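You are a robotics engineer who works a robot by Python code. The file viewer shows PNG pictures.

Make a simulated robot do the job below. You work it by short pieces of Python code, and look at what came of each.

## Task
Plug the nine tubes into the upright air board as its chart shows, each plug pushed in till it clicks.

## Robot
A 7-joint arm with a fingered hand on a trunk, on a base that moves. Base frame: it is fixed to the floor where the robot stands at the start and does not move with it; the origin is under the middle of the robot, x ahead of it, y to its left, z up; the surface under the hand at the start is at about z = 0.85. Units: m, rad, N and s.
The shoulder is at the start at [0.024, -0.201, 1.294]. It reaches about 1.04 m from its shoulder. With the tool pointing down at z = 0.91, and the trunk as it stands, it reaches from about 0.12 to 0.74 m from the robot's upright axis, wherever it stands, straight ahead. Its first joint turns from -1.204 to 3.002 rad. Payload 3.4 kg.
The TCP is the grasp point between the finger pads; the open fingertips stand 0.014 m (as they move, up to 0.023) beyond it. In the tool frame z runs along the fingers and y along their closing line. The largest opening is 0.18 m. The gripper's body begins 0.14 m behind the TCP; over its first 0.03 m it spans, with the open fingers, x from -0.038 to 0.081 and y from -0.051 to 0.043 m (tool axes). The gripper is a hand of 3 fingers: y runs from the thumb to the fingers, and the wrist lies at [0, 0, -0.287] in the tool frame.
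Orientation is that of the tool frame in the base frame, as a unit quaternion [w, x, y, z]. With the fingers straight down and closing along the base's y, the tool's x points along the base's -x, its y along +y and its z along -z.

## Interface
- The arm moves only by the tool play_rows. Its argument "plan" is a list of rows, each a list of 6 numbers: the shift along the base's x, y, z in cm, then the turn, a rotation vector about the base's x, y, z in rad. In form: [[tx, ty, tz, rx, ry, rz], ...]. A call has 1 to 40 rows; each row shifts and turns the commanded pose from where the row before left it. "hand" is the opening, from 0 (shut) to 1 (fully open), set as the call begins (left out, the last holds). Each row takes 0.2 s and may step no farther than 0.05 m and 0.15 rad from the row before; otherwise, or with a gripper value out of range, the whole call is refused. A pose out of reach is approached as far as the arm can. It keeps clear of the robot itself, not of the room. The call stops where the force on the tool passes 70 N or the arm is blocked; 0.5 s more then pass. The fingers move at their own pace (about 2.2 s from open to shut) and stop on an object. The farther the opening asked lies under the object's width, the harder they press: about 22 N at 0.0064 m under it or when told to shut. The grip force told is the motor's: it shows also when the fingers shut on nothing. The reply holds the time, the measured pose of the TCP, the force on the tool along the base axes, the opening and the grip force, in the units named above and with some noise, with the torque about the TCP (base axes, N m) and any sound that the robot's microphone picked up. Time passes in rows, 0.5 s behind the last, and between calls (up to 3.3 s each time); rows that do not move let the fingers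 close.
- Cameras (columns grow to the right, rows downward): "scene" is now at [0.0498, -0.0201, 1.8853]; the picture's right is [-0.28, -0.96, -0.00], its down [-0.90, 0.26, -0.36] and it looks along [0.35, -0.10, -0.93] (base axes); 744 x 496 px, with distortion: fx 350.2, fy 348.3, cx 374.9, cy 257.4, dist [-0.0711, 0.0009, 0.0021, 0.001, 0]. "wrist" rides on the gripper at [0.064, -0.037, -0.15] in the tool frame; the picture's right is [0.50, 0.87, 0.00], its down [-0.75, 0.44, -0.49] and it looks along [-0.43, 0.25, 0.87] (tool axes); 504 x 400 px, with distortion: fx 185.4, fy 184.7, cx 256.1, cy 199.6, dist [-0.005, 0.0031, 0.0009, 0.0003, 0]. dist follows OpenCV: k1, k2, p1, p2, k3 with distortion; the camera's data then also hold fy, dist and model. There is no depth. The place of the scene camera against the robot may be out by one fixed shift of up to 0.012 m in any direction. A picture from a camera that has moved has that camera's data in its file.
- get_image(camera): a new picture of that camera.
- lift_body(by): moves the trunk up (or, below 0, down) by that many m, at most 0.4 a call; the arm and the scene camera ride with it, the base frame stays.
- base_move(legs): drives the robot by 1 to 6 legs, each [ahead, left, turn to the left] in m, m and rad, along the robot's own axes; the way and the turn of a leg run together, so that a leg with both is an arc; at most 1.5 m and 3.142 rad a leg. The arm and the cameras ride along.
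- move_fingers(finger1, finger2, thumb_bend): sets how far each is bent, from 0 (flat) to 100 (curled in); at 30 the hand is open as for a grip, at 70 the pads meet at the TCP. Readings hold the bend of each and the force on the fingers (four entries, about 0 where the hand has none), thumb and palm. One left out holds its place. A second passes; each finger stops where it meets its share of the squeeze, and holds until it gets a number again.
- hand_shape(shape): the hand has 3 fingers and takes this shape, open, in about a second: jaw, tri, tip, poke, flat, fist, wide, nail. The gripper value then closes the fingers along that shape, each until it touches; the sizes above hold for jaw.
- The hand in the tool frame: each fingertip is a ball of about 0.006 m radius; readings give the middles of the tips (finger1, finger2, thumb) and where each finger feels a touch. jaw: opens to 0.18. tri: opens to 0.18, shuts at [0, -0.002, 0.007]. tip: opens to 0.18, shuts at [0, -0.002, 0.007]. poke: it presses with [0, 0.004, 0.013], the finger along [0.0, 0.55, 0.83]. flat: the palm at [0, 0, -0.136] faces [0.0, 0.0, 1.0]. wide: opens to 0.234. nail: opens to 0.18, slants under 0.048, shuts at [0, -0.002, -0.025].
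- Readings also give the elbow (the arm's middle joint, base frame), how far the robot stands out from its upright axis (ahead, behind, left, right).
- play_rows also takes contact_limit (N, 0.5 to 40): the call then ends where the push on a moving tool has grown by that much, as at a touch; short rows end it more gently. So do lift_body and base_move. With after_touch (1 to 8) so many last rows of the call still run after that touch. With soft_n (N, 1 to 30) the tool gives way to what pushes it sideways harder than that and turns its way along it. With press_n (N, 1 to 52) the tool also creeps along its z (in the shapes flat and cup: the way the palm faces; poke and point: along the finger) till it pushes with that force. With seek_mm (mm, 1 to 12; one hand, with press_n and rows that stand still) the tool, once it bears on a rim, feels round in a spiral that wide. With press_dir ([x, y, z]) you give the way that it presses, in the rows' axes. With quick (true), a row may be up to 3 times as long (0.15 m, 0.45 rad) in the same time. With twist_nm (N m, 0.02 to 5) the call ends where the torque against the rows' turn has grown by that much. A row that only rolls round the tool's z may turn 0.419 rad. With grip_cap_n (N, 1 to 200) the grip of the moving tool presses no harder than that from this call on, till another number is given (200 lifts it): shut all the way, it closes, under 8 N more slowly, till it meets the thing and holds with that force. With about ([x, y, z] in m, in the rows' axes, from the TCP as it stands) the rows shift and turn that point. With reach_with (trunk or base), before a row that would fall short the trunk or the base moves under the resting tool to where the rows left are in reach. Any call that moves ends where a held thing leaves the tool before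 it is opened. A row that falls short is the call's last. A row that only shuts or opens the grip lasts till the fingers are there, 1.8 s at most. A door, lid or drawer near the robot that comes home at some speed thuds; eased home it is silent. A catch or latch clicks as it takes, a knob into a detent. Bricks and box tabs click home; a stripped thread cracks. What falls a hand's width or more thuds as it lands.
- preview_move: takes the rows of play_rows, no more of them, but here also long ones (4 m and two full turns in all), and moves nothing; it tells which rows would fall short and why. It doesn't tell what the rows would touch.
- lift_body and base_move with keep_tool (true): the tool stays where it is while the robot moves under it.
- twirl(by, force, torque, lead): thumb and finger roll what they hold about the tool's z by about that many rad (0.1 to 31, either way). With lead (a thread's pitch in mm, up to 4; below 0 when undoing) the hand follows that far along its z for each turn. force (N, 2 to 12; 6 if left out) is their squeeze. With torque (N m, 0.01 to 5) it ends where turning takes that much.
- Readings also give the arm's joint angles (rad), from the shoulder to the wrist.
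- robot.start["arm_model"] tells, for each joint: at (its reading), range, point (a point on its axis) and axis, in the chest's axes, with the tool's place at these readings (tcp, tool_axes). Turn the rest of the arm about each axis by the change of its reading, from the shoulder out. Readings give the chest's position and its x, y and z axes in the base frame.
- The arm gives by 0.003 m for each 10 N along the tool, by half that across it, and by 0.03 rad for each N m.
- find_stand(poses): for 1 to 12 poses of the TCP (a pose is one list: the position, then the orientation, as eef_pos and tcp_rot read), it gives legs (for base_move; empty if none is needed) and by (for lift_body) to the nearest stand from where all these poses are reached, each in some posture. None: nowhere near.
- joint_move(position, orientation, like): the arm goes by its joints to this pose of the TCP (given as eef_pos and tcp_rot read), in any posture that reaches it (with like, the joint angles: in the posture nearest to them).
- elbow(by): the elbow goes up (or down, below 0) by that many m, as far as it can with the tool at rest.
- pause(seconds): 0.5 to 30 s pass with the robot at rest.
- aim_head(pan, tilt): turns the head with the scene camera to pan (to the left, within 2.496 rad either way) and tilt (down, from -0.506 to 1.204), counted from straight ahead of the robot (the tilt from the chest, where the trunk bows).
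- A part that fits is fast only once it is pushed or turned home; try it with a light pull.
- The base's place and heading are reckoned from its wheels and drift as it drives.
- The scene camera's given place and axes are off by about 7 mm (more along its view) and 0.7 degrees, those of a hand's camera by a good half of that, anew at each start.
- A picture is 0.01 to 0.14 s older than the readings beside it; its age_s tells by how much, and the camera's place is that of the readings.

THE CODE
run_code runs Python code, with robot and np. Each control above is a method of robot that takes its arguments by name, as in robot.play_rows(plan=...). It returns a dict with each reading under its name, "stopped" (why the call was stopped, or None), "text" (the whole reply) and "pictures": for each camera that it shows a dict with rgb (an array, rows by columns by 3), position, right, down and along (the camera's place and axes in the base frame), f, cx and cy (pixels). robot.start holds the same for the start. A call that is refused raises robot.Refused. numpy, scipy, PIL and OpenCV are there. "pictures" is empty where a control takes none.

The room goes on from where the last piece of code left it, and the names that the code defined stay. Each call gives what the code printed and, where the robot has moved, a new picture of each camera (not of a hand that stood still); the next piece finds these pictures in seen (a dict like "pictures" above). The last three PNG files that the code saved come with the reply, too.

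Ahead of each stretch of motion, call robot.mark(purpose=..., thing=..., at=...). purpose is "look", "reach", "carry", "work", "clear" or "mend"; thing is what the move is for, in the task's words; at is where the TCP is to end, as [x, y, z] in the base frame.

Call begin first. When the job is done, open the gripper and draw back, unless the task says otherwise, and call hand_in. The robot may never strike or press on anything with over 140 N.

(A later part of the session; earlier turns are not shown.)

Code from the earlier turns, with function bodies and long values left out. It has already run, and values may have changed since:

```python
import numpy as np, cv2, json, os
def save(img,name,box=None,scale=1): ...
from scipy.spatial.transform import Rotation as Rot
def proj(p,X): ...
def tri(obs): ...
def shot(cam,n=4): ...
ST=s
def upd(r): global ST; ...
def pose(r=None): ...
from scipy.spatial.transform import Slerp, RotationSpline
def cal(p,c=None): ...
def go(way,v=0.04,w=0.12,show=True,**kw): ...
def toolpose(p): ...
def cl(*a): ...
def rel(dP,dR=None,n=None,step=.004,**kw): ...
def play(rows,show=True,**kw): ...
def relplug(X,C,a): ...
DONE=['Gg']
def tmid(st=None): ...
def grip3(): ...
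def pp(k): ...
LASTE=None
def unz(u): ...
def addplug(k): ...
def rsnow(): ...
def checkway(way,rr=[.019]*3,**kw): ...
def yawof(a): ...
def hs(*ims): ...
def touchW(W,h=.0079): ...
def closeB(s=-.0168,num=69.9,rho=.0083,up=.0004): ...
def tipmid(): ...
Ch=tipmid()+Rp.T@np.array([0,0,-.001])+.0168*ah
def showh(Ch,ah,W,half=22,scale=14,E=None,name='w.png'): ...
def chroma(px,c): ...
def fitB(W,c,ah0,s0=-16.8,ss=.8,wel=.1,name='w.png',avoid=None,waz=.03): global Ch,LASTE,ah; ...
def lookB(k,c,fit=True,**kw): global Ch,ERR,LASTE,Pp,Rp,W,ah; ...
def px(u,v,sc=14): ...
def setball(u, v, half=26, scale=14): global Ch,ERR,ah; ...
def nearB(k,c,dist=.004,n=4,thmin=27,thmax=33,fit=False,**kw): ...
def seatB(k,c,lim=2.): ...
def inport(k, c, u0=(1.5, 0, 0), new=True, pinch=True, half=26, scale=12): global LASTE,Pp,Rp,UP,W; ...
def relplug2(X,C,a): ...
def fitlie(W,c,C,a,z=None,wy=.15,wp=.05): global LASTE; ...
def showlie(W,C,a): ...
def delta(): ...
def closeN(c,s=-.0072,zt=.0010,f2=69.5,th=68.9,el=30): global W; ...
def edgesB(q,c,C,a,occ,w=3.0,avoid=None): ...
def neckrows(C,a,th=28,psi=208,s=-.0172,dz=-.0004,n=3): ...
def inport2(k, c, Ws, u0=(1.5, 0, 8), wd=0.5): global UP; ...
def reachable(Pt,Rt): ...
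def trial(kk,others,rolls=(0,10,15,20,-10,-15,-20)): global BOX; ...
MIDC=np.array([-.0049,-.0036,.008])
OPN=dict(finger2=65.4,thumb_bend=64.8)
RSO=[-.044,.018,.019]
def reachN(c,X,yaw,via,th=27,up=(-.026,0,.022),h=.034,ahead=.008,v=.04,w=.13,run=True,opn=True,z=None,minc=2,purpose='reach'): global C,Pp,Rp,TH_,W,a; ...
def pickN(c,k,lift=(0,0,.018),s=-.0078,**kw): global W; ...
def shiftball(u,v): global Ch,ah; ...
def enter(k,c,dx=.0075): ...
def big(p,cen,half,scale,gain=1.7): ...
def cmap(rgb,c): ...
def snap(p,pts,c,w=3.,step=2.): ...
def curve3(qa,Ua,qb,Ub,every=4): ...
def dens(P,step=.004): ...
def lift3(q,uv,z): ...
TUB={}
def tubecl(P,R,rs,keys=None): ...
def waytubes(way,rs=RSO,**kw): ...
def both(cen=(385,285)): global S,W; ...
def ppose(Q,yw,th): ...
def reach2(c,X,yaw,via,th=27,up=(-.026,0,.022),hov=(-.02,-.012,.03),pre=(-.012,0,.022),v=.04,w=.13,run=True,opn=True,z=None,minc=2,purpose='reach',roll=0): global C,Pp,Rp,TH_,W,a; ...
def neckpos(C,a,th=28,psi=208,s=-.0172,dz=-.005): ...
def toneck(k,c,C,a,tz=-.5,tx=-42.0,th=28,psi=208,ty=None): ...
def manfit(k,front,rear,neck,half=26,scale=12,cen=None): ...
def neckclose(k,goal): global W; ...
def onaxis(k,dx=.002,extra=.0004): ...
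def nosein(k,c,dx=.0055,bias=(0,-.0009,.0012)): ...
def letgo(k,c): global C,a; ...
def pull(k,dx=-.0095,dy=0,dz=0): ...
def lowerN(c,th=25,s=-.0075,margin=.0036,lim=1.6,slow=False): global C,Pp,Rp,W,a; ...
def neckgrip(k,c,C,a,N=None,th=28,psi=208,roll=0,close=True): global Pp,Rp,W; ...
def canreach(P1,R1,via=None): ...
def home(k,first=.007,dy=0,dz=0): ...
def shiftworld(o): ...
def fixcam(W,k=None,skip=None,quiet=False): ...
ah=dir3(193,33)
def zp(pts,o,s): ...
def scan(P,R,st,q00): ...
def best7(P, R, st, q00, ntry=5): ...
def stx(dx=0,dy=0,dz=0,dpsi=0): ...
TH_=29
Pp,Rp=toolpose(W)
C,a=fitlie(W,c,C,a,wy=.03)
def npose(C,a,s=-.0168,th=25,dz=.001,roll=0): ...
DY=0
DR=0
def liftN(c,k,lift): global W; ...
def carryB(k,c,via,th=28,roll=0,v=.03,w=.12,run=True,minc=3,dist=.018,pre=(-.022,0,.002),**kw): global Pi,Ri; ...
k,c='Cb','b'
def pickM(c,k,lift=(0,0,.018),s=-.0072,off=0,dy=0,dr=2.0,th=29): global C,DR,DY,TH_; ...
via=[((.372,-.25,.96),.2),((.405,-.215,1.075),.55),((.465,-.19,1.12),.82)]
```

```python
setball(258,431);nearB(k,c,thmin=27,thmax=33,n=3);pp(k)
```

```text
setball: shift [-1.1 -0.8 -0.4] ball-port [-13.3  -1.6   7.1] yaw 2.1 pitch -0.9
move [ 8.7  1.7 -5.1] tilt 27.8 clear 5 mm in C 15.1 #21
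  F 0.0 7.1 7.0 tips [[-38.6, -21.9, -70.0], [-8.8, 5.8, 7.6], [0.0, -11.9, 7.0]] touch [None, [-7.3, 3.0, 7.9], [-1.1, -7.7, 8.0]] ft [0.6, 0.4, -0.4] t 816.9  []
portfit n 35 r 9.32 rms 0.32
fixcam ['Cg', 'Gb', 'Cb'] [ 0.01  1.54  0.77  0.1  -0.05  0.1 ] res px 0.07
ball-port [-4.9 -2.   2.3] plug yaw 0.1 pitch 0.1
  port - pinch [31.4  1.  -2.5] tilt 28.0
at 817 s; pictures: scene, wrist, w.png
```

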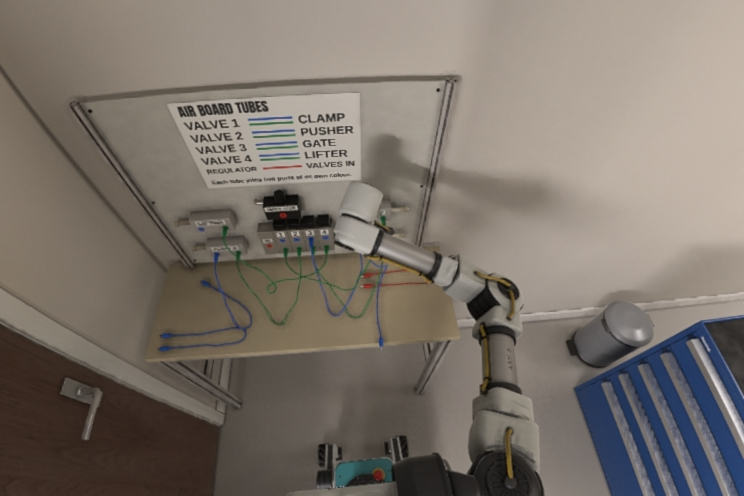

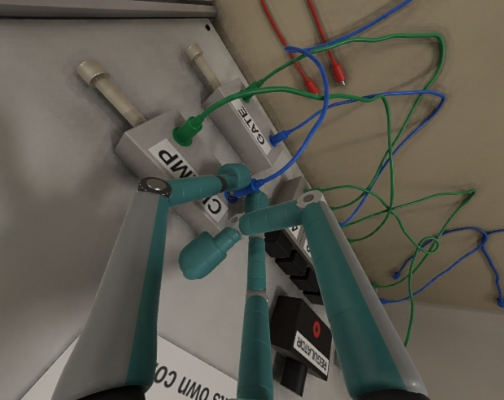

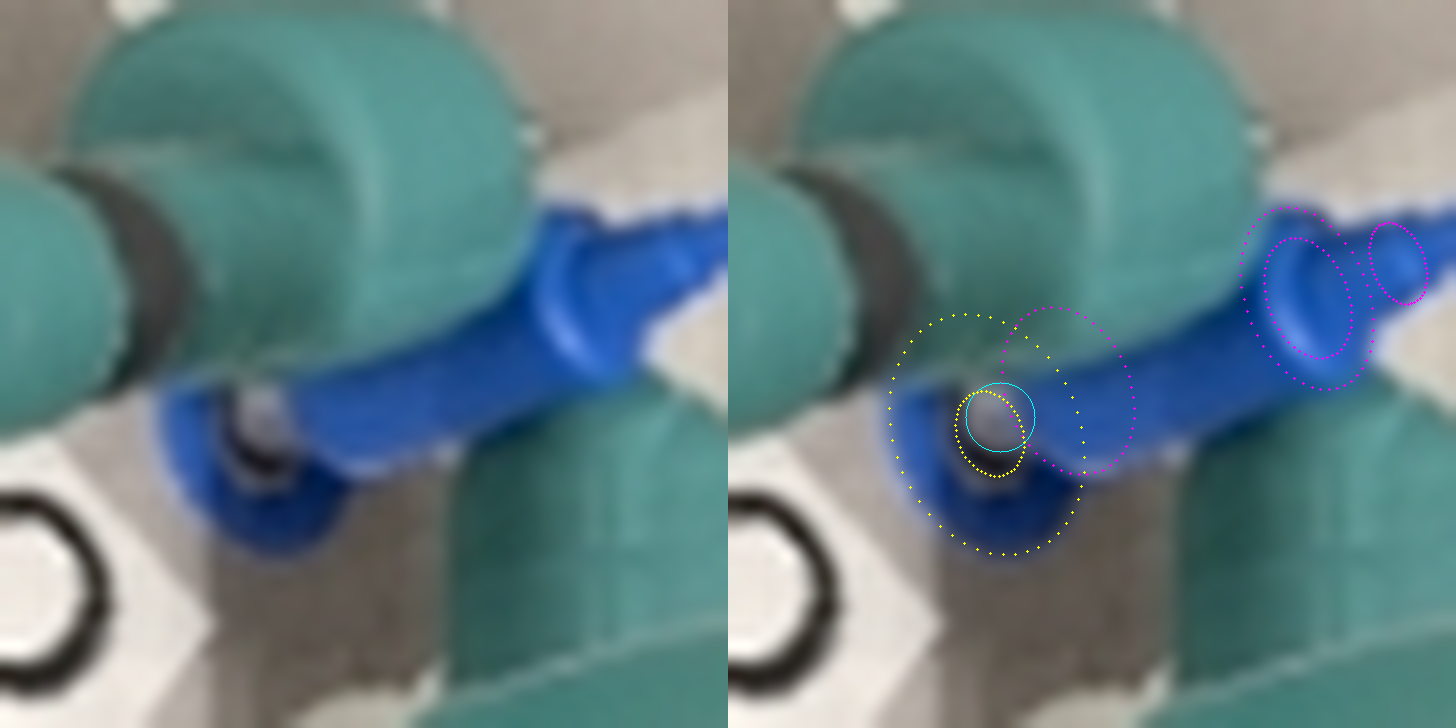

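```python
setball(269,416);nosein(k,c,dx=.0058,bias=(0,-.0005,.0013))
```

```text
setball: shift [-0.  -0.2  0. ] ball-port [-4.8 -2.2  2.4] yaw -0.3 pitch 0.3
  nose in [ 3.2  2.2 -2.4]
  F 0.1 2.0 2.4 tips [[-38.6, -21.9, -70.0], [-11.0, 8.8, 8.6], [0.2, -10.5, 8.6]] touch [None, [-8.0, 5.5, 10.4], [-2.2, -5.4, 8.9]] ft [-3.24, -0.89, -0.12] t 819.5  []
  contact offset: forward -0.1 down 1.2 | tips apart 22.3 touches apart 12.4
in port: dep 0.5 yaw -9.9 pitch -3.7 n 0 tips rel [[-5.0, 10.5, 1.5], [-2.8, -11.7, 1.1]] pinch [-4.0, 0.0, 0.0]
  port - pinch [22.6 -4.1 -1.5] tilt 27.9
at 821 s; pictures: scene, wrist, w.png
```

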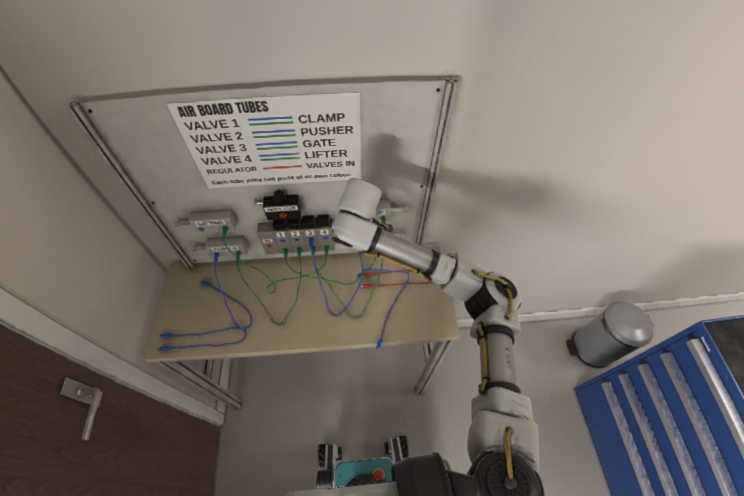

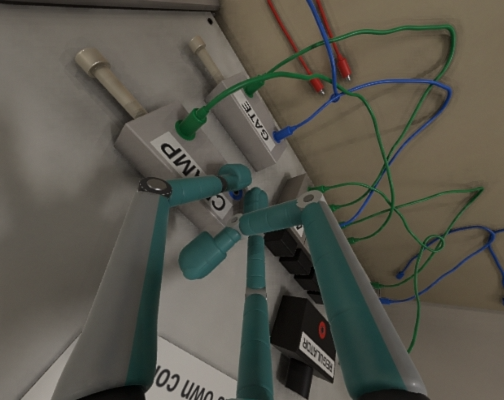

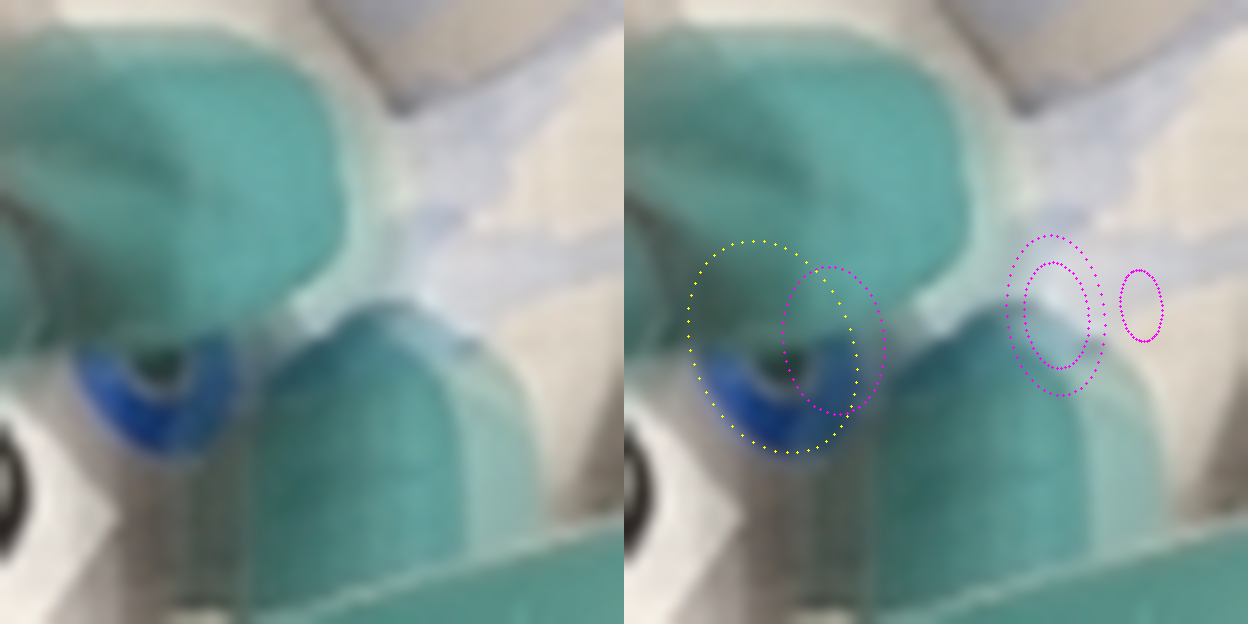

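```python
W=fixcam(shot('wrist',6),k);S=shot('scene',8)
save(hs(big(S,(385,290),(55,65),7),big(W,(330,100),(100,100),4.55)),'w.png');print(ST['text'][:600])
```

```text
portfit n 27 r 9.27 rms 0.18
fixcam ['Cg', 'Gb', 'Cb'] [-0.54  0.93 -0.07  0.03  0.03  0.09] res px 0.09
origin 330 225 scale 7
origin 230 0 scale 4.55
t: 819.5
eef_pos: [0.5573, -0.1832, 1.1113]
tcp_rot: [0.234, -0.213, 0.946, -0.06]
ft_force: [-0.7, -0.8, -0.3]
mean force: [-3.24, -0.89, -0.12]
moment: [0.0, 0.03, 0.03]
finger_gap: 0.0724
grip_force: 2.0
shape: fingers
bend: [100.0, 67.0, 69.0]
finger forces: [0.1, 2.0, 0.1, 0.0, 2.4, 0.0]
fingertips: [[-0.0386, -0.0219, -0.07], [-0.011, 0.0088, 0.0086], [0.0002, -0.0105, 0.0086]]
touch: [-, [-0.008, 0.0055, 0.0104], [-0.0022, -0.0054, 0.0089]]
joint angles: [1.339, 0.37, -1.145, 1.703, 0.899, -1.752, -0.895]
elbow: [0.2321, -0.4547, 1.2236]
joints allow a turn about the tool's z of: [4.189
at 821 s; pictures: w.png
```

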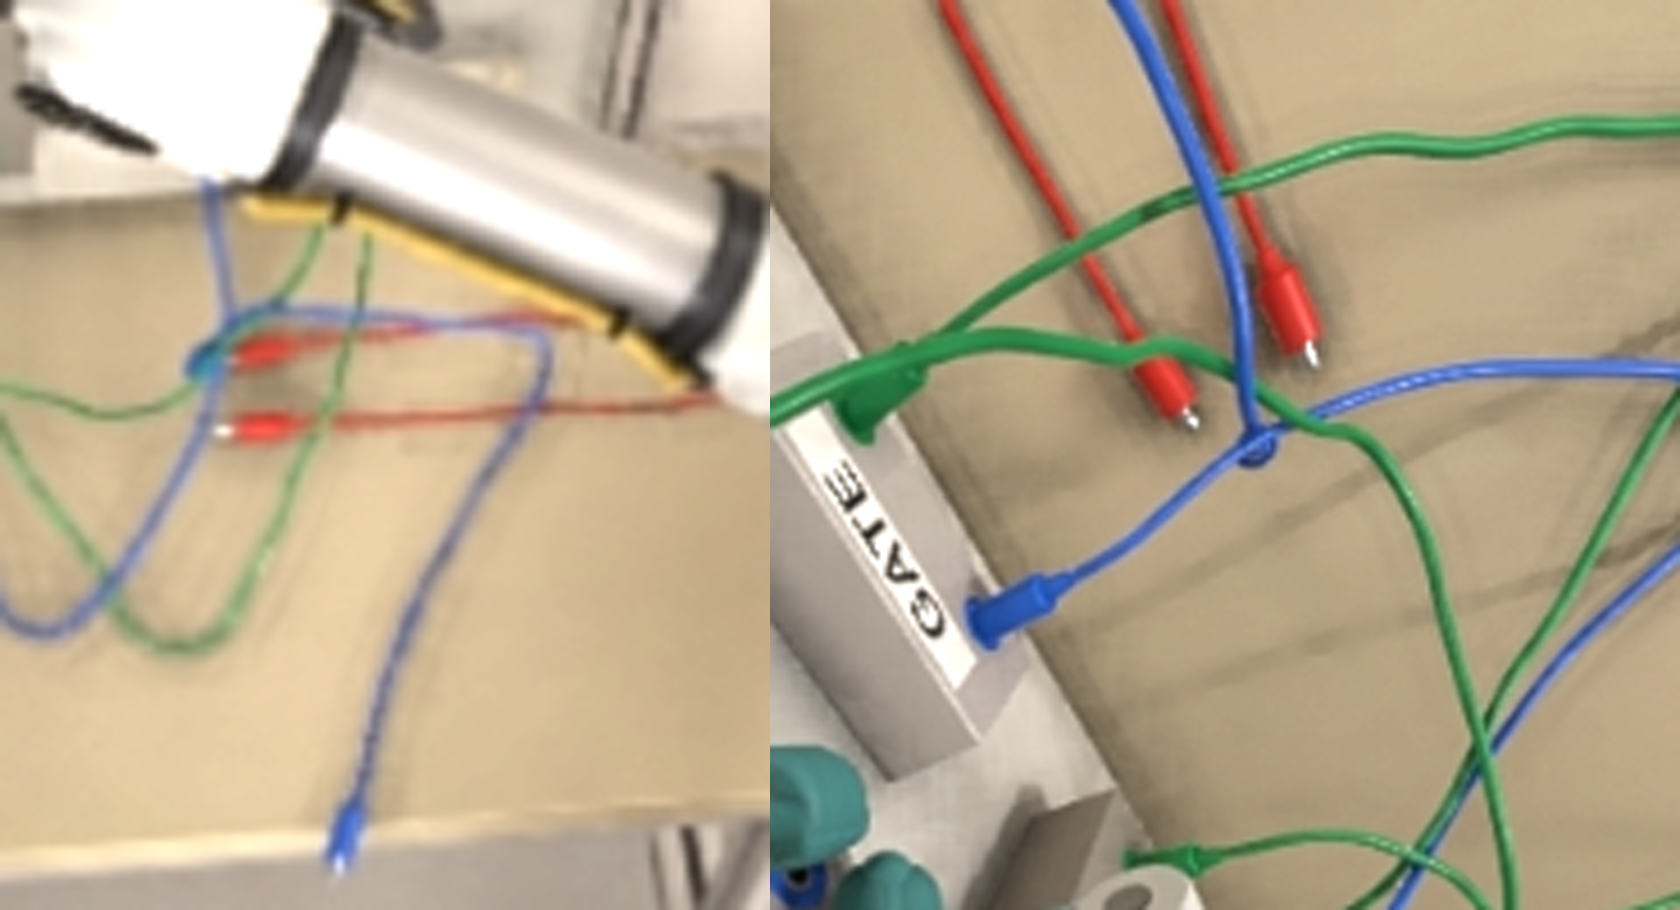

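```python
qs,qw=cal(S),cal(W)
Uw=snap(qw,zp([(485,440),(475,390),(470,300),(450,220),(410,120),(355,10)],(230,0),4.55),'b')
Us=snap(qs,zp([(205,355),(230,322),(290,308),(360,315),(440,322),(510,328),(545,345),(535,405),(480,490),(420,600),(380,710),(360,790)],(330,225),7),'b',step=1.)
r=curve3(qw,Uw,qs,Us,every=4);print(r.round(1))
Gw=snap(qw,zp([(10,410),(120,365),(220,340),(340,352),(420,352),(490,390),(560,428),(620,470),(660,560),(700,700),(730,850)],(230,0),4.55),'g')
Gs=snap(qs,zp([(320,230),(290,285),(240,330),(200,380),(150,408),(100,412),(40,395),(0,385),(-60,375),(-120,372)],(330,225),7),'g',step=1.)
r2=curve3(qw,Gw,qs,Gs,every=6);print(r2.round(1))
print(tri([(qs,zp([(205,362)],(330,225),7)[0]),(qw,zp([(487,447)],(230,0),4.55)[0])]))
save(big(S,(375,285),(45,40),12),'w.png')
```

```text
[[ 334.1   96.8  512.7 -176.9  903.3    0.    55.5]
 [ 334.6   88.5  497.6 -195.8  961.4    0.     9.8]
 [ 333.7   80.6  493.9 -204.9  969.3    0.     8.4]
 [ 333.3   72.5  490.8 -212.5  972.3    0.     7.5]
 [ 332.3   64.6  489.  -219.8  972.4    0.1    8.5]
 [ 330.4   57.   487.9 -227.   971.9    0.1    8.5]
 [ 328.2   49.2  487.3 -234.3  971.2    0.1    8.5]
 [ 325.7   41.7  487.  -241.4  970.2    0.     7.6]
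 [ 322.9   34.2  487.  -248.5  969.5    0.1    8.5]
 [ 319.8   26.8  487.3 -255.5  967.5    0.1    8.5]
 [ 316.5   19.6  488.  -262.7  964.4    0.     8. ]
 [ 313.2   12.3  489.  -270.1  959.5    0.1    8.9]
 [ 309.7    5.1  490.3 -277.7  953.9    0.     8.4]]
[[ 231.5   89.2  688.5 -285.8  845.3   19.6   31.4]
 [ 243.3   86.   661.8 -275.3  845.1   13.7   20.4]
 [ 254.2   81.3  636.4 -268.5  845.3    9.2   21. ]
 [ 265.4   76.5  608.3 -261.3  855.6    6.9   57.5]
 [ 277.2   74.2  562.4 -248.9  924.3    5.2   81.6]
 [ 289.2   74.8  534.8 -238.2  965.6    3.2   68.3]
 [ 301.1   76.8  516.3 -229.1  992.1    1.2   61.7]
 [ 313.2   75.9  499.5 -224.2 1017.1    0.3   53. ]
 [ 324.6   78.1  498.3 -213.8  983.8    0.    21.5]
 [ 334.9   84.6  493.6 -201.1  974.1    0.    27.1]
 [ 345.1   91.2  489.  -186.8  961.     0.1   14. ]
 [ 356.9   94.8  481.8 -171.9  941.     0.    46.8]
 [ 365.6  103.1  479.  -149.8  913.6    0.1   11.5]
 [ 371.3  113.3  477.1 -132.4  911.7    0.     7.7]
 [ 375.4  125.   476.9 -116.3  918.     0.     6.2]
 [ 378.2  136.6  477.5 -102.8  929.5    0.     5.6]
 [ 381.4  148.2  477.9  -88.2  938.2    0.1    6.4]
 [ 385.   159.6  478.3  -70.3  941.5    0.     6.2]
 [ 387.7  171.3  478.8  -58.8  955.5    0.     4.4]
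 [ 390.2  183.1  480.8  -39.7  958.4    0.1    6.5]]
(array([ 0.511, -0.173,  0.898]), [array([-0.1, -0. ]), array([ 0. , -0.3])])
origin 330 245 scale 12
at 821 s; pictures: w.png
```

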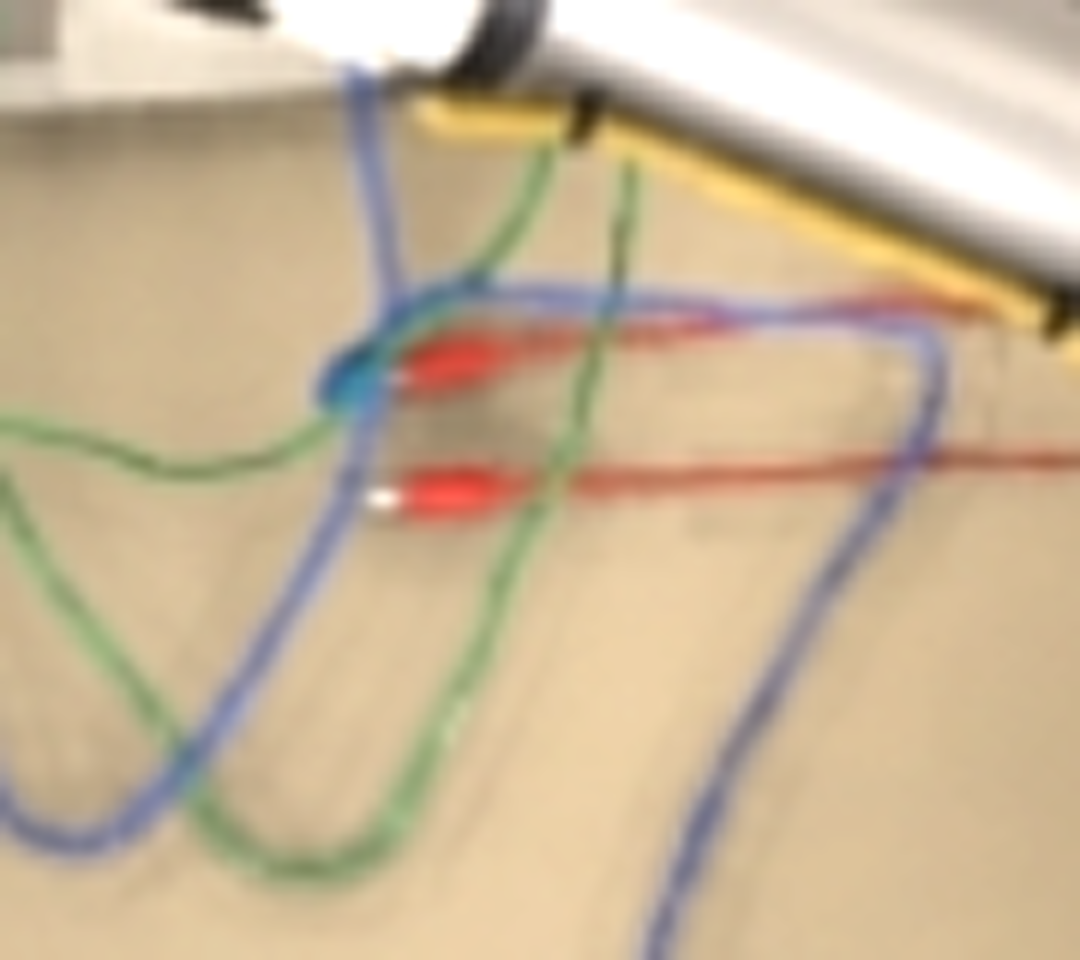

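```python
TUB['RG']=dens(np.array([(.555,-.254,1.104),(.525,-.245,1.088),(.507,-.234,1.055),(.50,-.224,1.017),(.496,-.21,.98),(.489,-.187,.962),(.478,-.15,.945),(.472,-.11,.945),(.474,-.06,.965),(.48,0,.975),(.495,.035,.978),(.525,.056,.975),(.555,.061,.975)]))
for Qx in [(.487,-.245,.970),(.4875,-.257,.967),(.489,-.268,.961)]:
    for yw,th in ((60,29),(75,29),(75,40),(88,40)):
        P1,R1=ppose(Qx,yw,th);print(Qx[1],yw,th,cl(P1,R1,RSO),tubecl(P1,R1,RSO,['RG','G1r']),canreach(P1,R1,via=ppose((.43,-.28,1.08),yw-20,th))[:25])
```

```text
-0.245 60 29 tGg 6.6 #44 {'G1r': (2.2, 42), 'RG': (14.6, 0)} every row is in reach
-0.245 75 29 tGg 4.5 #44 {'G1r': (0.9, 42), 'RG': (13.7, 0)} every row is in reach
-0.245 75 40 tGg 4.9 #44 {'G1r': (1.2, 42), 'RG': (28.0, 0)} every row is in reach
-0.245 88 40 tGg 3.7 #44 {'G1r': (1.4, 42), 'RG': (25.1, 42)} every row is in reach
-0.257 60 29 tGg 6.7 #44 {'G1r': (8.7, 42), 'RG': (22.6, 0)} every row is in reach
-0.257 75 29 tGg 2.8 #45 {'G1r': (4.7, 42), 'RG': (22.0, 0)} every row is in reach
-0.257 75 40 tGg 4.2 #45 {'G1r': (5.3, 42), 'RG': (37.9, 0)} every row is in reach
-0.257 88 40 tGg 1.4 #45 {'G1r': (2.3, 42), 'RG': (36.1, 0)} every row is in reach
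-0.268 60 29 tGg 12.4 #42 {'G1r': (15.2, 21), 'RG': (31.8, 0)} every row is in reach
-0.268 75 29 tGg 7.4 #44 {'G1r': (14.0, 42), 'RG': (31.4, 0)} every row is in reach
-0.268 75 40 tGg 9.1 #43 {'G1r': (14.4, 42), 'RG': (47.9, 0)} every row is in reach
-0.268 88 40 tGg 5.0 #45 {'G1r': (10.8, 42), 'RG': (46.7, 0)} every row is in reach
at 821 s; pictures: scene, wrist
```

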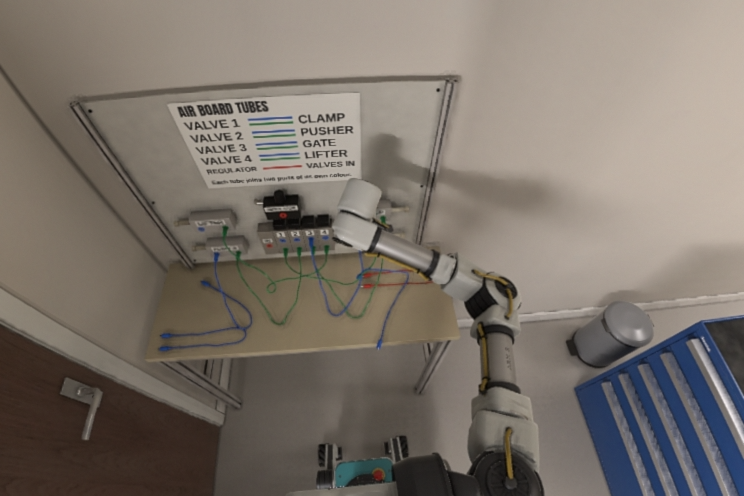

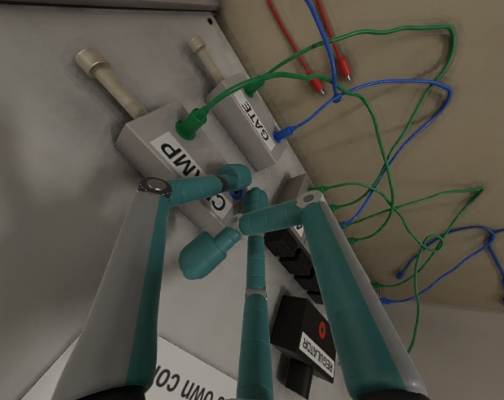

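```python
Q=np.array([.4875,-.255,.9675])
Ph,Rh=ppose(Q+[-.004,-.016,.024],70,32);P,R=pose();sl=Slerp([0,1],Rot.from_matrix([R,Rh]))
way=[(P+[-.035,-.003,.012],sl(.05).as_matrix()),(np.array([.455,-.235,1.11]),sl(.4).as_matrix()),(Ph+[-.018,-.012,.04],sl(.9).as_matrix()),(Ph,Rh)]
ok=checkway(way,RSO,v=.04,w=.13);waytubes(way,v=.04,w=.13)
if ok>2:
    robot.mark(purpose='mend',thing='blue tube that slipped and caught on the green tube',at=ppose(Q,70,32)[0].round(3).tolist())
    upd(robot.move_fingers(**OPN))
    go(way,v=.04,w=.13,show=False);grip3();print(ST['joint angles'])
    W0=W;W=shot('wrist',6);Pp,Rp=toolpose(W);q=cal(W)
    im=big(W,(250,170),(110,90),5);o=np.array([140,80])
    for X in r[1:,2:5]/1e3: u=(proj(q,X)-o+.5)*5;cv2.circle(im,(int(u[0]),int(u[1])),3,(255,255,0),-1)
    save(im,'w.png')
```

```text
way: 13 rows, least clearance tGg 21.5 #42 at row 12 | every row is in reach
  tubes {}
  F 0.0 0.0 0.1 tips [[-38.6, -21.9, -70.0], [-15.1, 8.9, 7.8], [0.1, -19.7, 8.1]] touch [None, None, None] ft [0.3, 0.2, 0.0] t 825.3  []
[1.037, 0.826, -0.944, 1.815, 1.464, -1.328, -2.431]
origin 140 80 scale 5
at 825 s; pictures: scene, wrist, w.png
```

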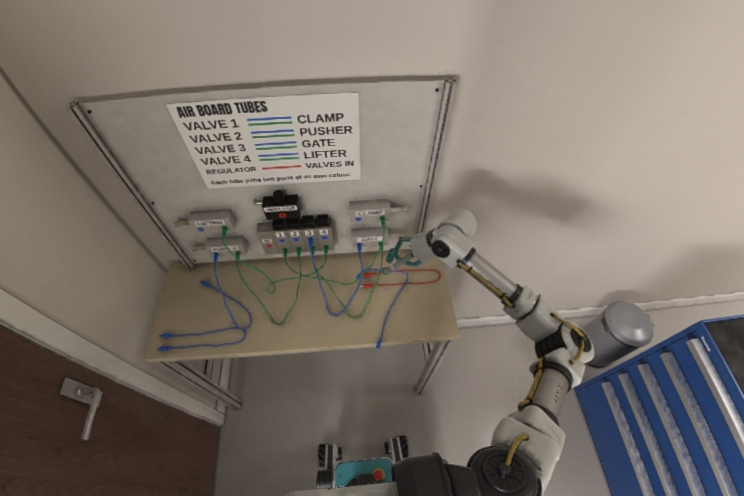

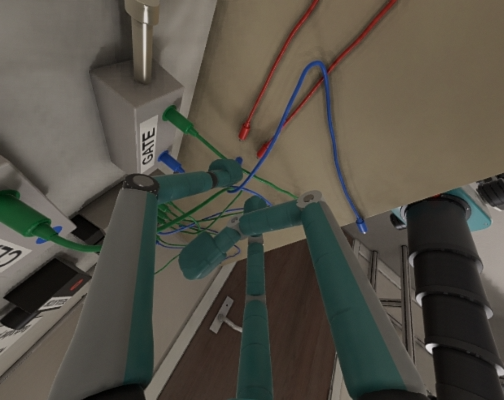

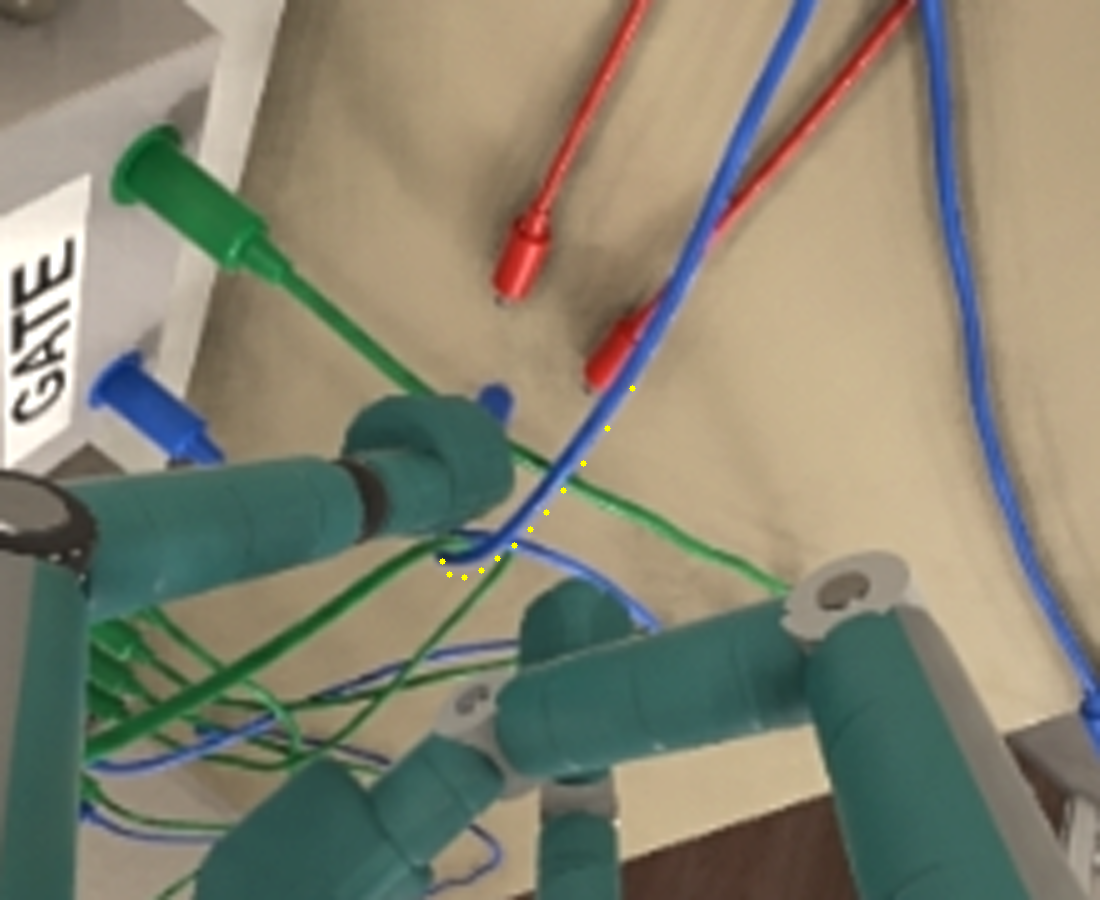

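```python
U2=snap(q,zp([(445,556),(480,552),(520,515),(570,455),(625,375),(680,275),(740,150),(800,15)],(140,80),5),'b')
r3=curve3(qw,Uw,q,U2,every=4);print(r3.round(1))
```

```text
[[ 334.1   96.8  502.7 -186.4  955.     3.8    6.9]
 [ 334.6   88.5  497.8 -195.5  960.     0.2    2.3]
 [ 333.7   80.6  495.  -204.1  962.7    0.1    1.9]
 [ 333.3   72.5  492.3 -211.6  962.9    0.1    1.9]
 [ 332.3   64.6  490.4 -219.2  963.     0.1    3.3]
 [ 330.4   57.   489.6 -226.6  960.6    0.1    7.6]
 [ 328.2   49.2  489.7 -234.1  954.6    0.1    9. ]
 [ 325.7   41.7  490.1 -241.8  948.9    0.     9.5]
 [ 322.9   34.2  490.8 -249.7  942.5    0.    12.3]
 [ 319.8   26.8  502.3 -263.4  862.2    0.    95.4]
 [ 316.5   19.6  495.9 -268.2  909.2    0.    47.1]
 [ 313.2   12.3  493.9 -274.4  925.2    0.9   41.3]
 [ 309.7    5.1  493.1 -280.6  934.7    1.7   38.4]]
at 825 s; pictures: none, as the robot has not moved
```

```python
r4=curve3(q,U2,qs,Us,every=3);print(r4.round(1))
```

```text
[[ 228.6  191.1  497.6 -200.1  962.8    0.    16.4]
 [ 234.6  189.9  492.7 -217.3  967.5    0.    33.1]
 [ 239.5  187.5  490.4 -227.8  967.7    0.1    4.6]
 [ 244.   182.9  490.  -237.7  966.     0.1    4.8]
 [ 247.9  178.3  490.2 -246.5  964.5    0.1    5. ]
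 [ 251.5  173.5  490.6 -254.2  962.4    0.     4.5]
 [ 255.1  168.7  491.1 -261.   960.     0.     4.7]
 [ 258.6  163.8  491.6 -267.2  957.3    0.1    4.2]
 [ 262.1  158.9  492.2 -272.1  953.4    0.     4.3]
 [ 265.5  154.   492.8 -277.3  950.1    0.1    4.8]
 [ 268.6  148.8  493.8 -282.2  946.7    0.     4.9]
 [ 271.5  143.6  495.  -287.1  943.6    0.     5.4]
 [ 274.2  138.2  496.4 -291.6  940.3    0.     5.1]
 [ 276.9  132.8  497.8 -295.9  936.8    0.     4.8]
 [ 279.2  127.3  499.5 -299.9  933.2    0.     5.7]
 [ 281.8  121.8  501.  -303.9  929.6    0.     5.4]
 [ 284.2  116.3  502.6 -307.7  925.9    0.     5.4]
 [ 286.5  110.8  504.3 -311.5  922.3    0.     5.5]
 [ 288.9  105.3  506.  -314.9  918.     0.     6. ]
 [ 291.3   99.8  507.5 -318.5  914.2    0.     5.6]
 [ 293.9   94.4  508.9 -322.2  910.6    0.1    5.7]
 [ 296.5   89.   510.3 -325.5  906.2    0.     5.3]
 [ 299.1   83.6  511.7 -328.7  901.4    0.     5.4]]
at 825 s; pictures: none, as the robot has not moved
```

```python
Q=np.array([.491,-.259,.9595]);Pt,Rt=ppose(Q,76,32);print(cl(Pt,Rt,RSO),tubecl(Pt,Rt,RSO,['RG','G1r']))
dP=Pt-Pp;dR=Rot.from_matrix(Rt@Rp.T).as_rotvec();print(dP,dR)
play(sum([rel(dP*np.array(wv),dR*wr,n=1) for wv,wr in [([.5,.3,.15],.4),([.4,.4,.3],.45),([.1,.2,.35],.15),([0,.1,.2],0)]],[]),show=False);grip3()
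W=shot('wrist',6);Pp,Rp=toolpose(W);q=cal(W);print(Pp+Rp@MIDC)
im=big(W,(250,180),(60,50),9);o=np.array([190,130])
for X in list(r4[1:,2:5]/1e3): u=(proj(q,X)-o+.5)*9;cv2.circle(im,(int(u[0]),int(u[1])),3,(255,255,0),-1)
u=(proj(q,Pp+Rp@MIDC)-o+.5)*9;cv2.circle(im,(int(u[0]),int(u[1])),6,(255,0,0),2)
save(im,'w.png')
```

```text
tGg -0.8 #45 {'G1r': (4.8, 42), 'RG': (27.2, 0)}
[ 0.0069  0.0097 -0.0322] [-0.0002 -0.0012  0.1061]
  F 0.0 0.0 0.0 tips [[-38.6, -21.9, -70.0], [-15.1, 8.9, 7.8], [0.1, -19.7, 8.1]] touch [None, None, None] ft [0.2, -1.1, -0.4] t 826.7  []
[ 0.4904 -0.2621  0.9591]
origin 190 130 scale 9
at 827 s; pictures: scene, wrist, w.png
```

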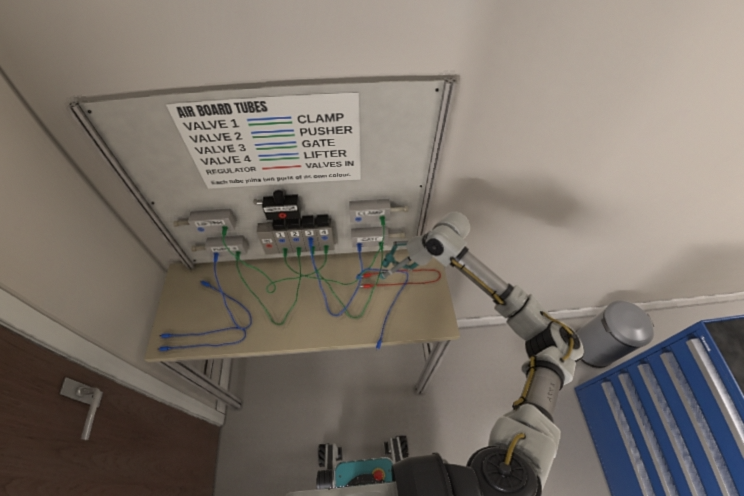

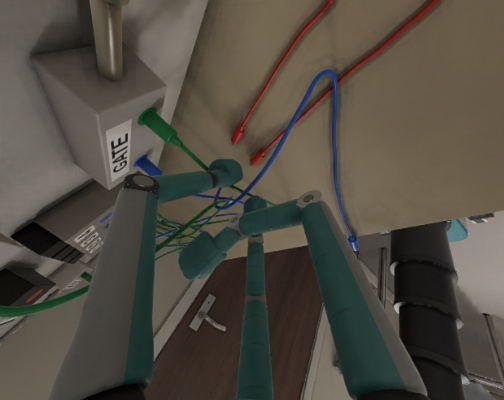

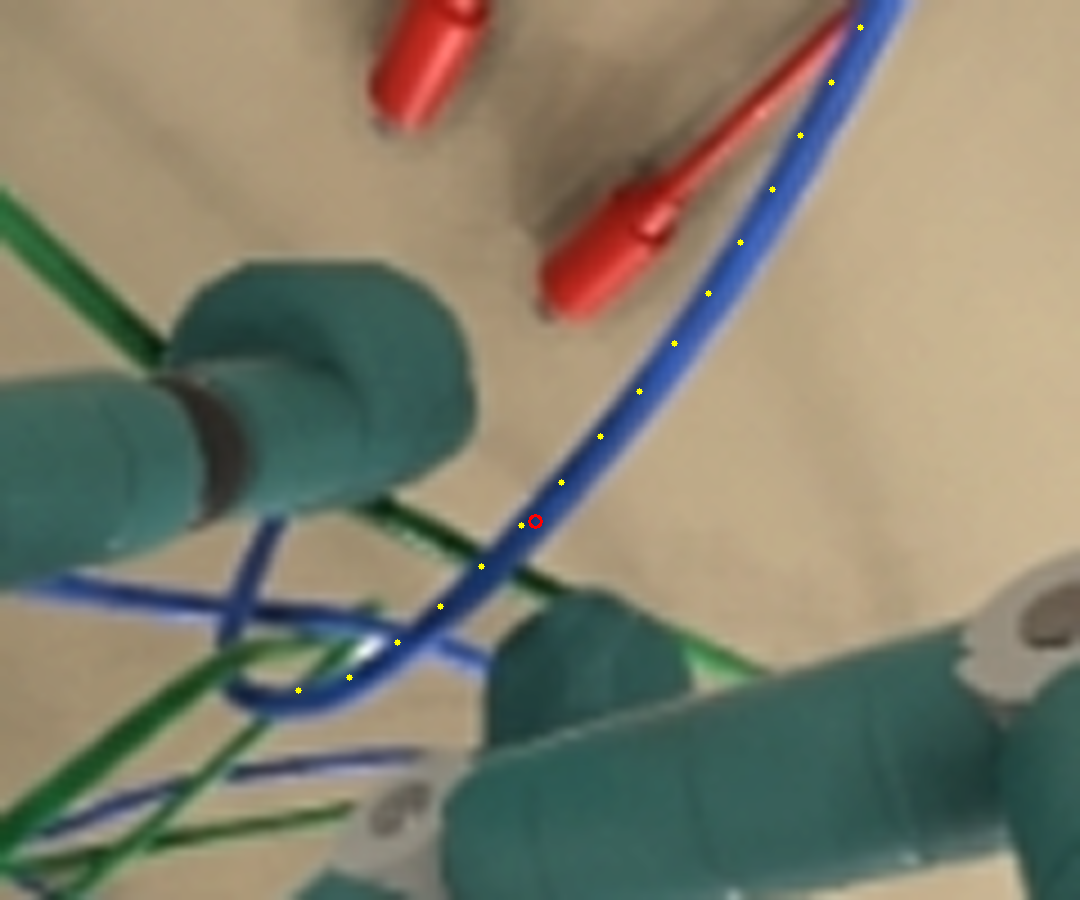

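```python
upd(robot.move_fingers(finger2=70.3,thumb_bend=70.3));grip3()
P,R=pose();M0=P+R@MIDC
way=[ppose(M0+[-.003,-.003,.04],72,32),ppose(M0+[-.010,-.003,.10],64,32),ppose(M0+[-.016,.002,.15],60,32)]
ok=checkway(way,rsnow(),v=.025,w=.13);waytubes(way,rsnow(),v=.025,w=.13)
if ok>0:
    go(way,v=.025,w=.13,show=False);grip3();both((385,280))
```

```text
F 0.0 0.1 0.0 tips [[-38.6, -21.9, -70.0], [-6.6, 4.5, 7.8], [0.0, -8.5, 7.5]] touch [None, None, None] ft [-0.17, -0.06, -0.32] t 827.6  []
  way: 9 rows, least clearance tGg 12.0 #45 at row 0 | every row is in reach
  tubes {'G1r': (13.0, 42, 0)}
  F 0.1 0.0 0.0 tips [[-38.6, -21.9, -70.0], [-6.6, 4.5, 7.8], [0.0, -8.5, 7.5]] touch [None, None, None] ft [-0.3, 0.9, -0.5] t 829.9  []
origin 335 230 scale 8
at 831 s; pictures: scene, wrist, w.png
```

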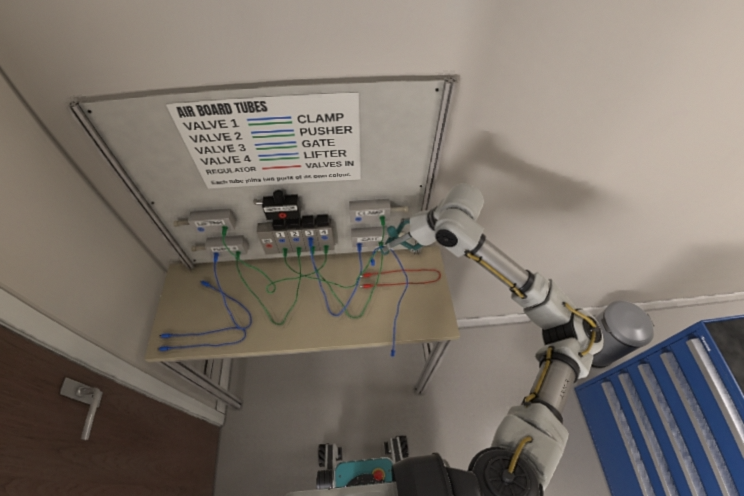

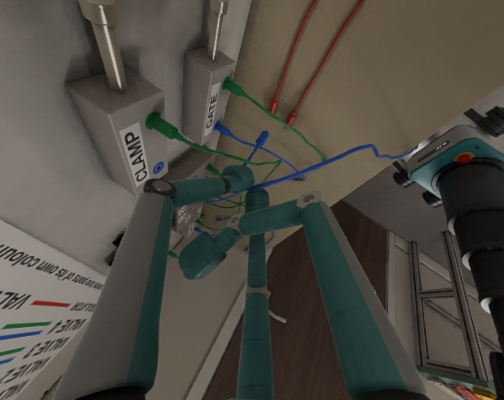

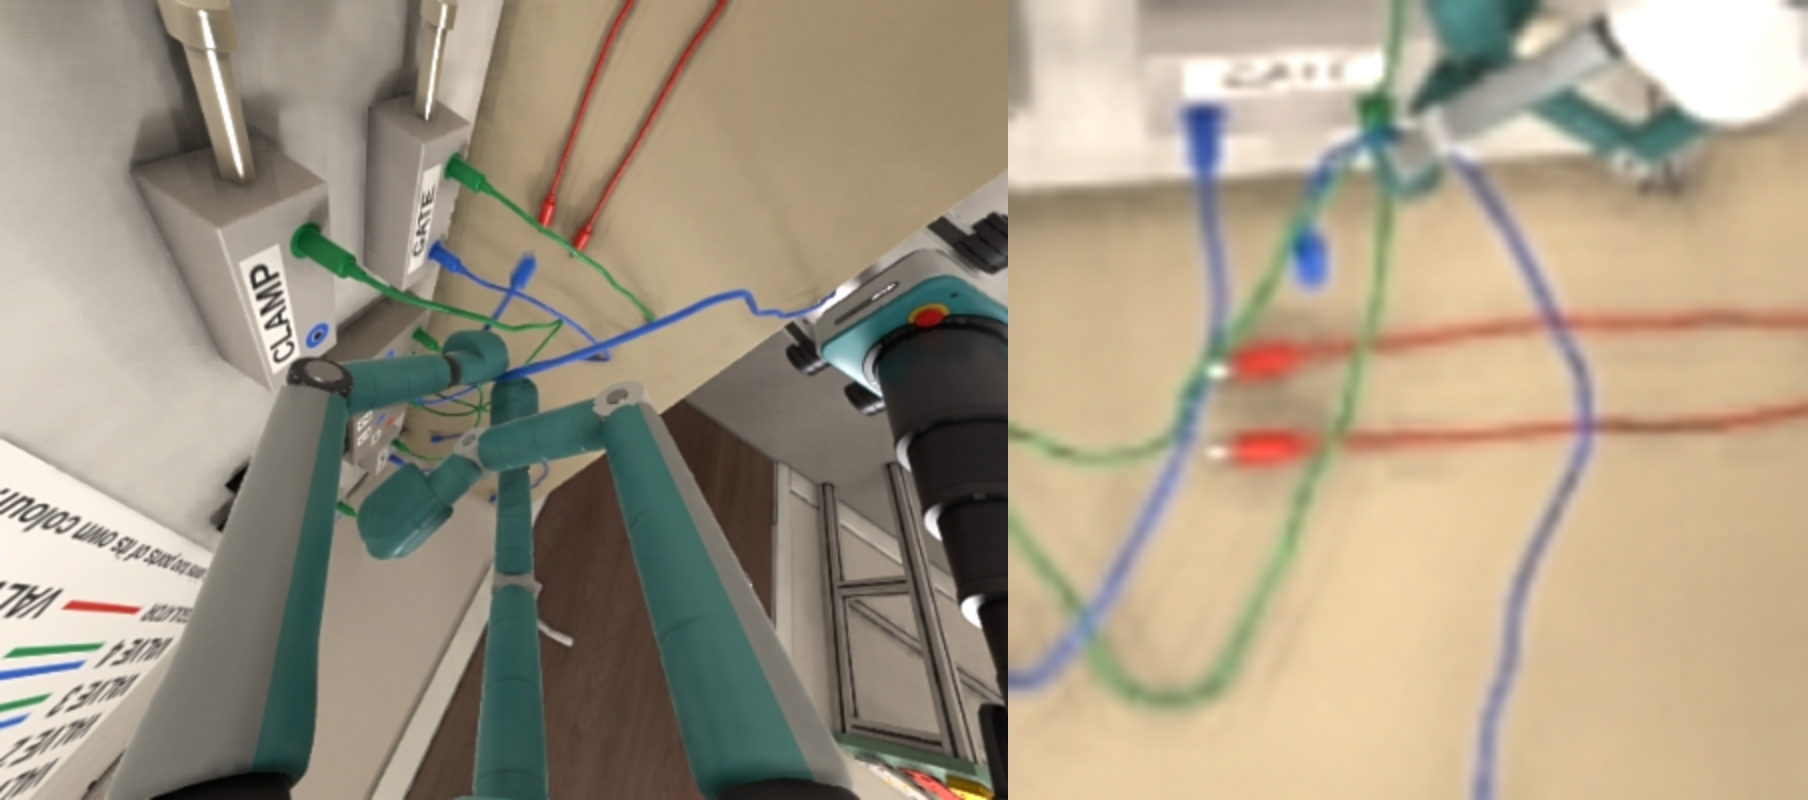

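```python
qs,qw=cal(S),cal(W);Pp,Rp=toolpose(W);print('pinch',Pp+Rp@MIDC)
print('plug',tri([(qs,zp([(302,258)],(335,230),8)[0]),(qw,np.array([261.2,135.5]))]))
save(hs(big(S,(392,320),(35,50),8),big(W,(390,150),(50,50),8)),'w.png')
```

```text
pinch [ 0.4752 -0.2584  1.1079]
plug (array([ 0.5117, -0.22  ,  0.9788]), [array([0.1, 0.2]), array([-0.4,  0. ])])
origin 357 270 scale 8
origin 340 100 scale 8
at 831 s; pictures: w.png
```

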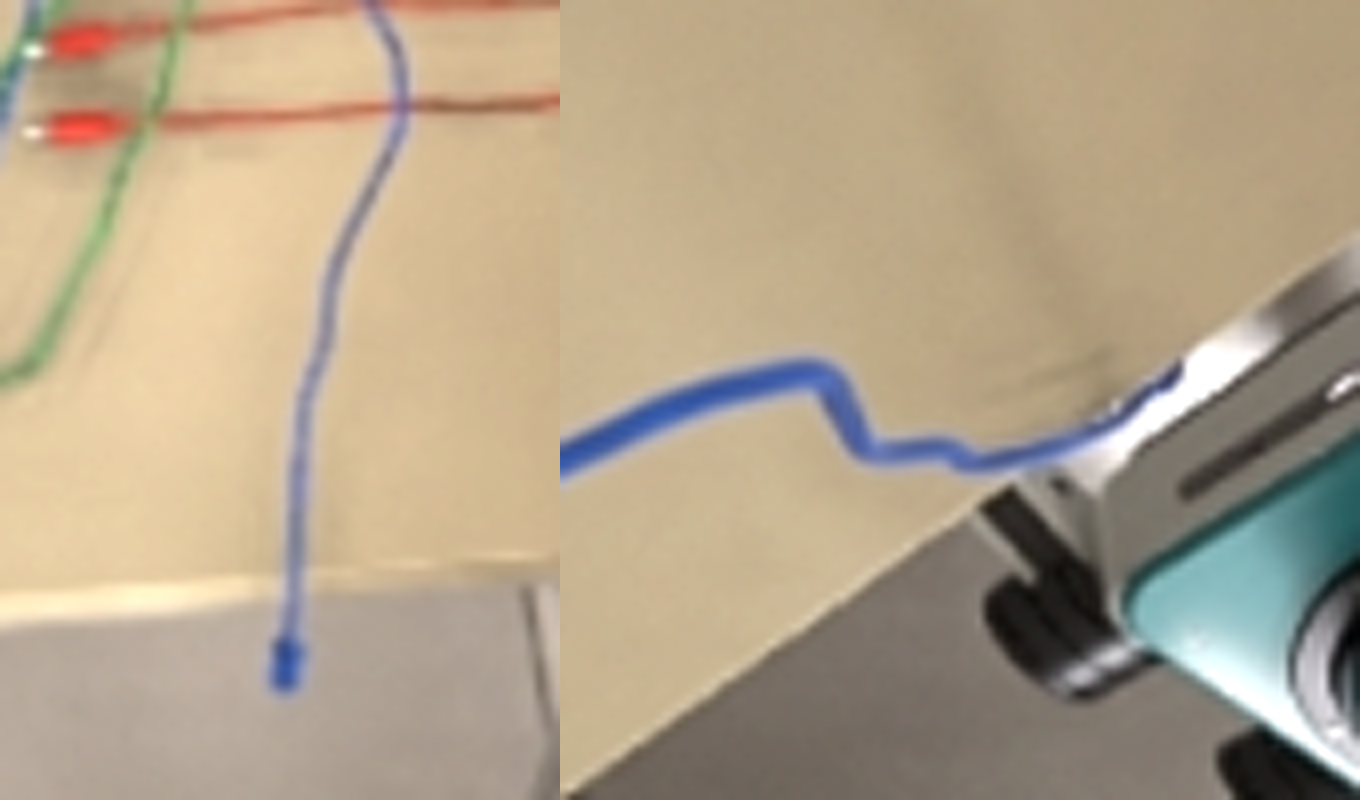

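```python
M0=Pp+Rp@MIDC
way=[ppose((.473,-.245,1.14),60,32),ppose((.465,-.235,1.175),58,32),ppose((.415,-.25,1.21),55,32),ppose((.40,-.29,1.30),50,32)]
ok=checkway(way,rsnow(),v=.025,w=.13);waytubes(way,rsnow(),v=.025,w=.13)
if ok>0:
    go(way,v=.025,w=.13,show=False);grip3();print(ST['joint angles'])
    W=shot('wrist',4);S=shot('scene',6);save(hs(cv2.resize(np.clip(W['rgb']*1.6,0,255).astype(np.uint8),None,fx=2,fy=2),big(S,(400,290),(70,80),5)),'w.png')
```

```text
way: 12 rows, least clearance tCg 32.7 #43 at row 0 | every row is in reach
  tubes {}
  F 0.0 0.1 0.0 tips [[-38.6, -21.9, -70.0], [-6.6, 4.5, 7.8], [0.0, -8.5, 7.5]] touch [None, None, None] ft [0.1, -0.1, -0.1] t 833.9  []
[1.515, 0.887, -0.744, 2.058, 1.738, -1.738, -1.726]
origin 330 210 scale 5
at 836 s; pictures: scene, wrist, w.png
```

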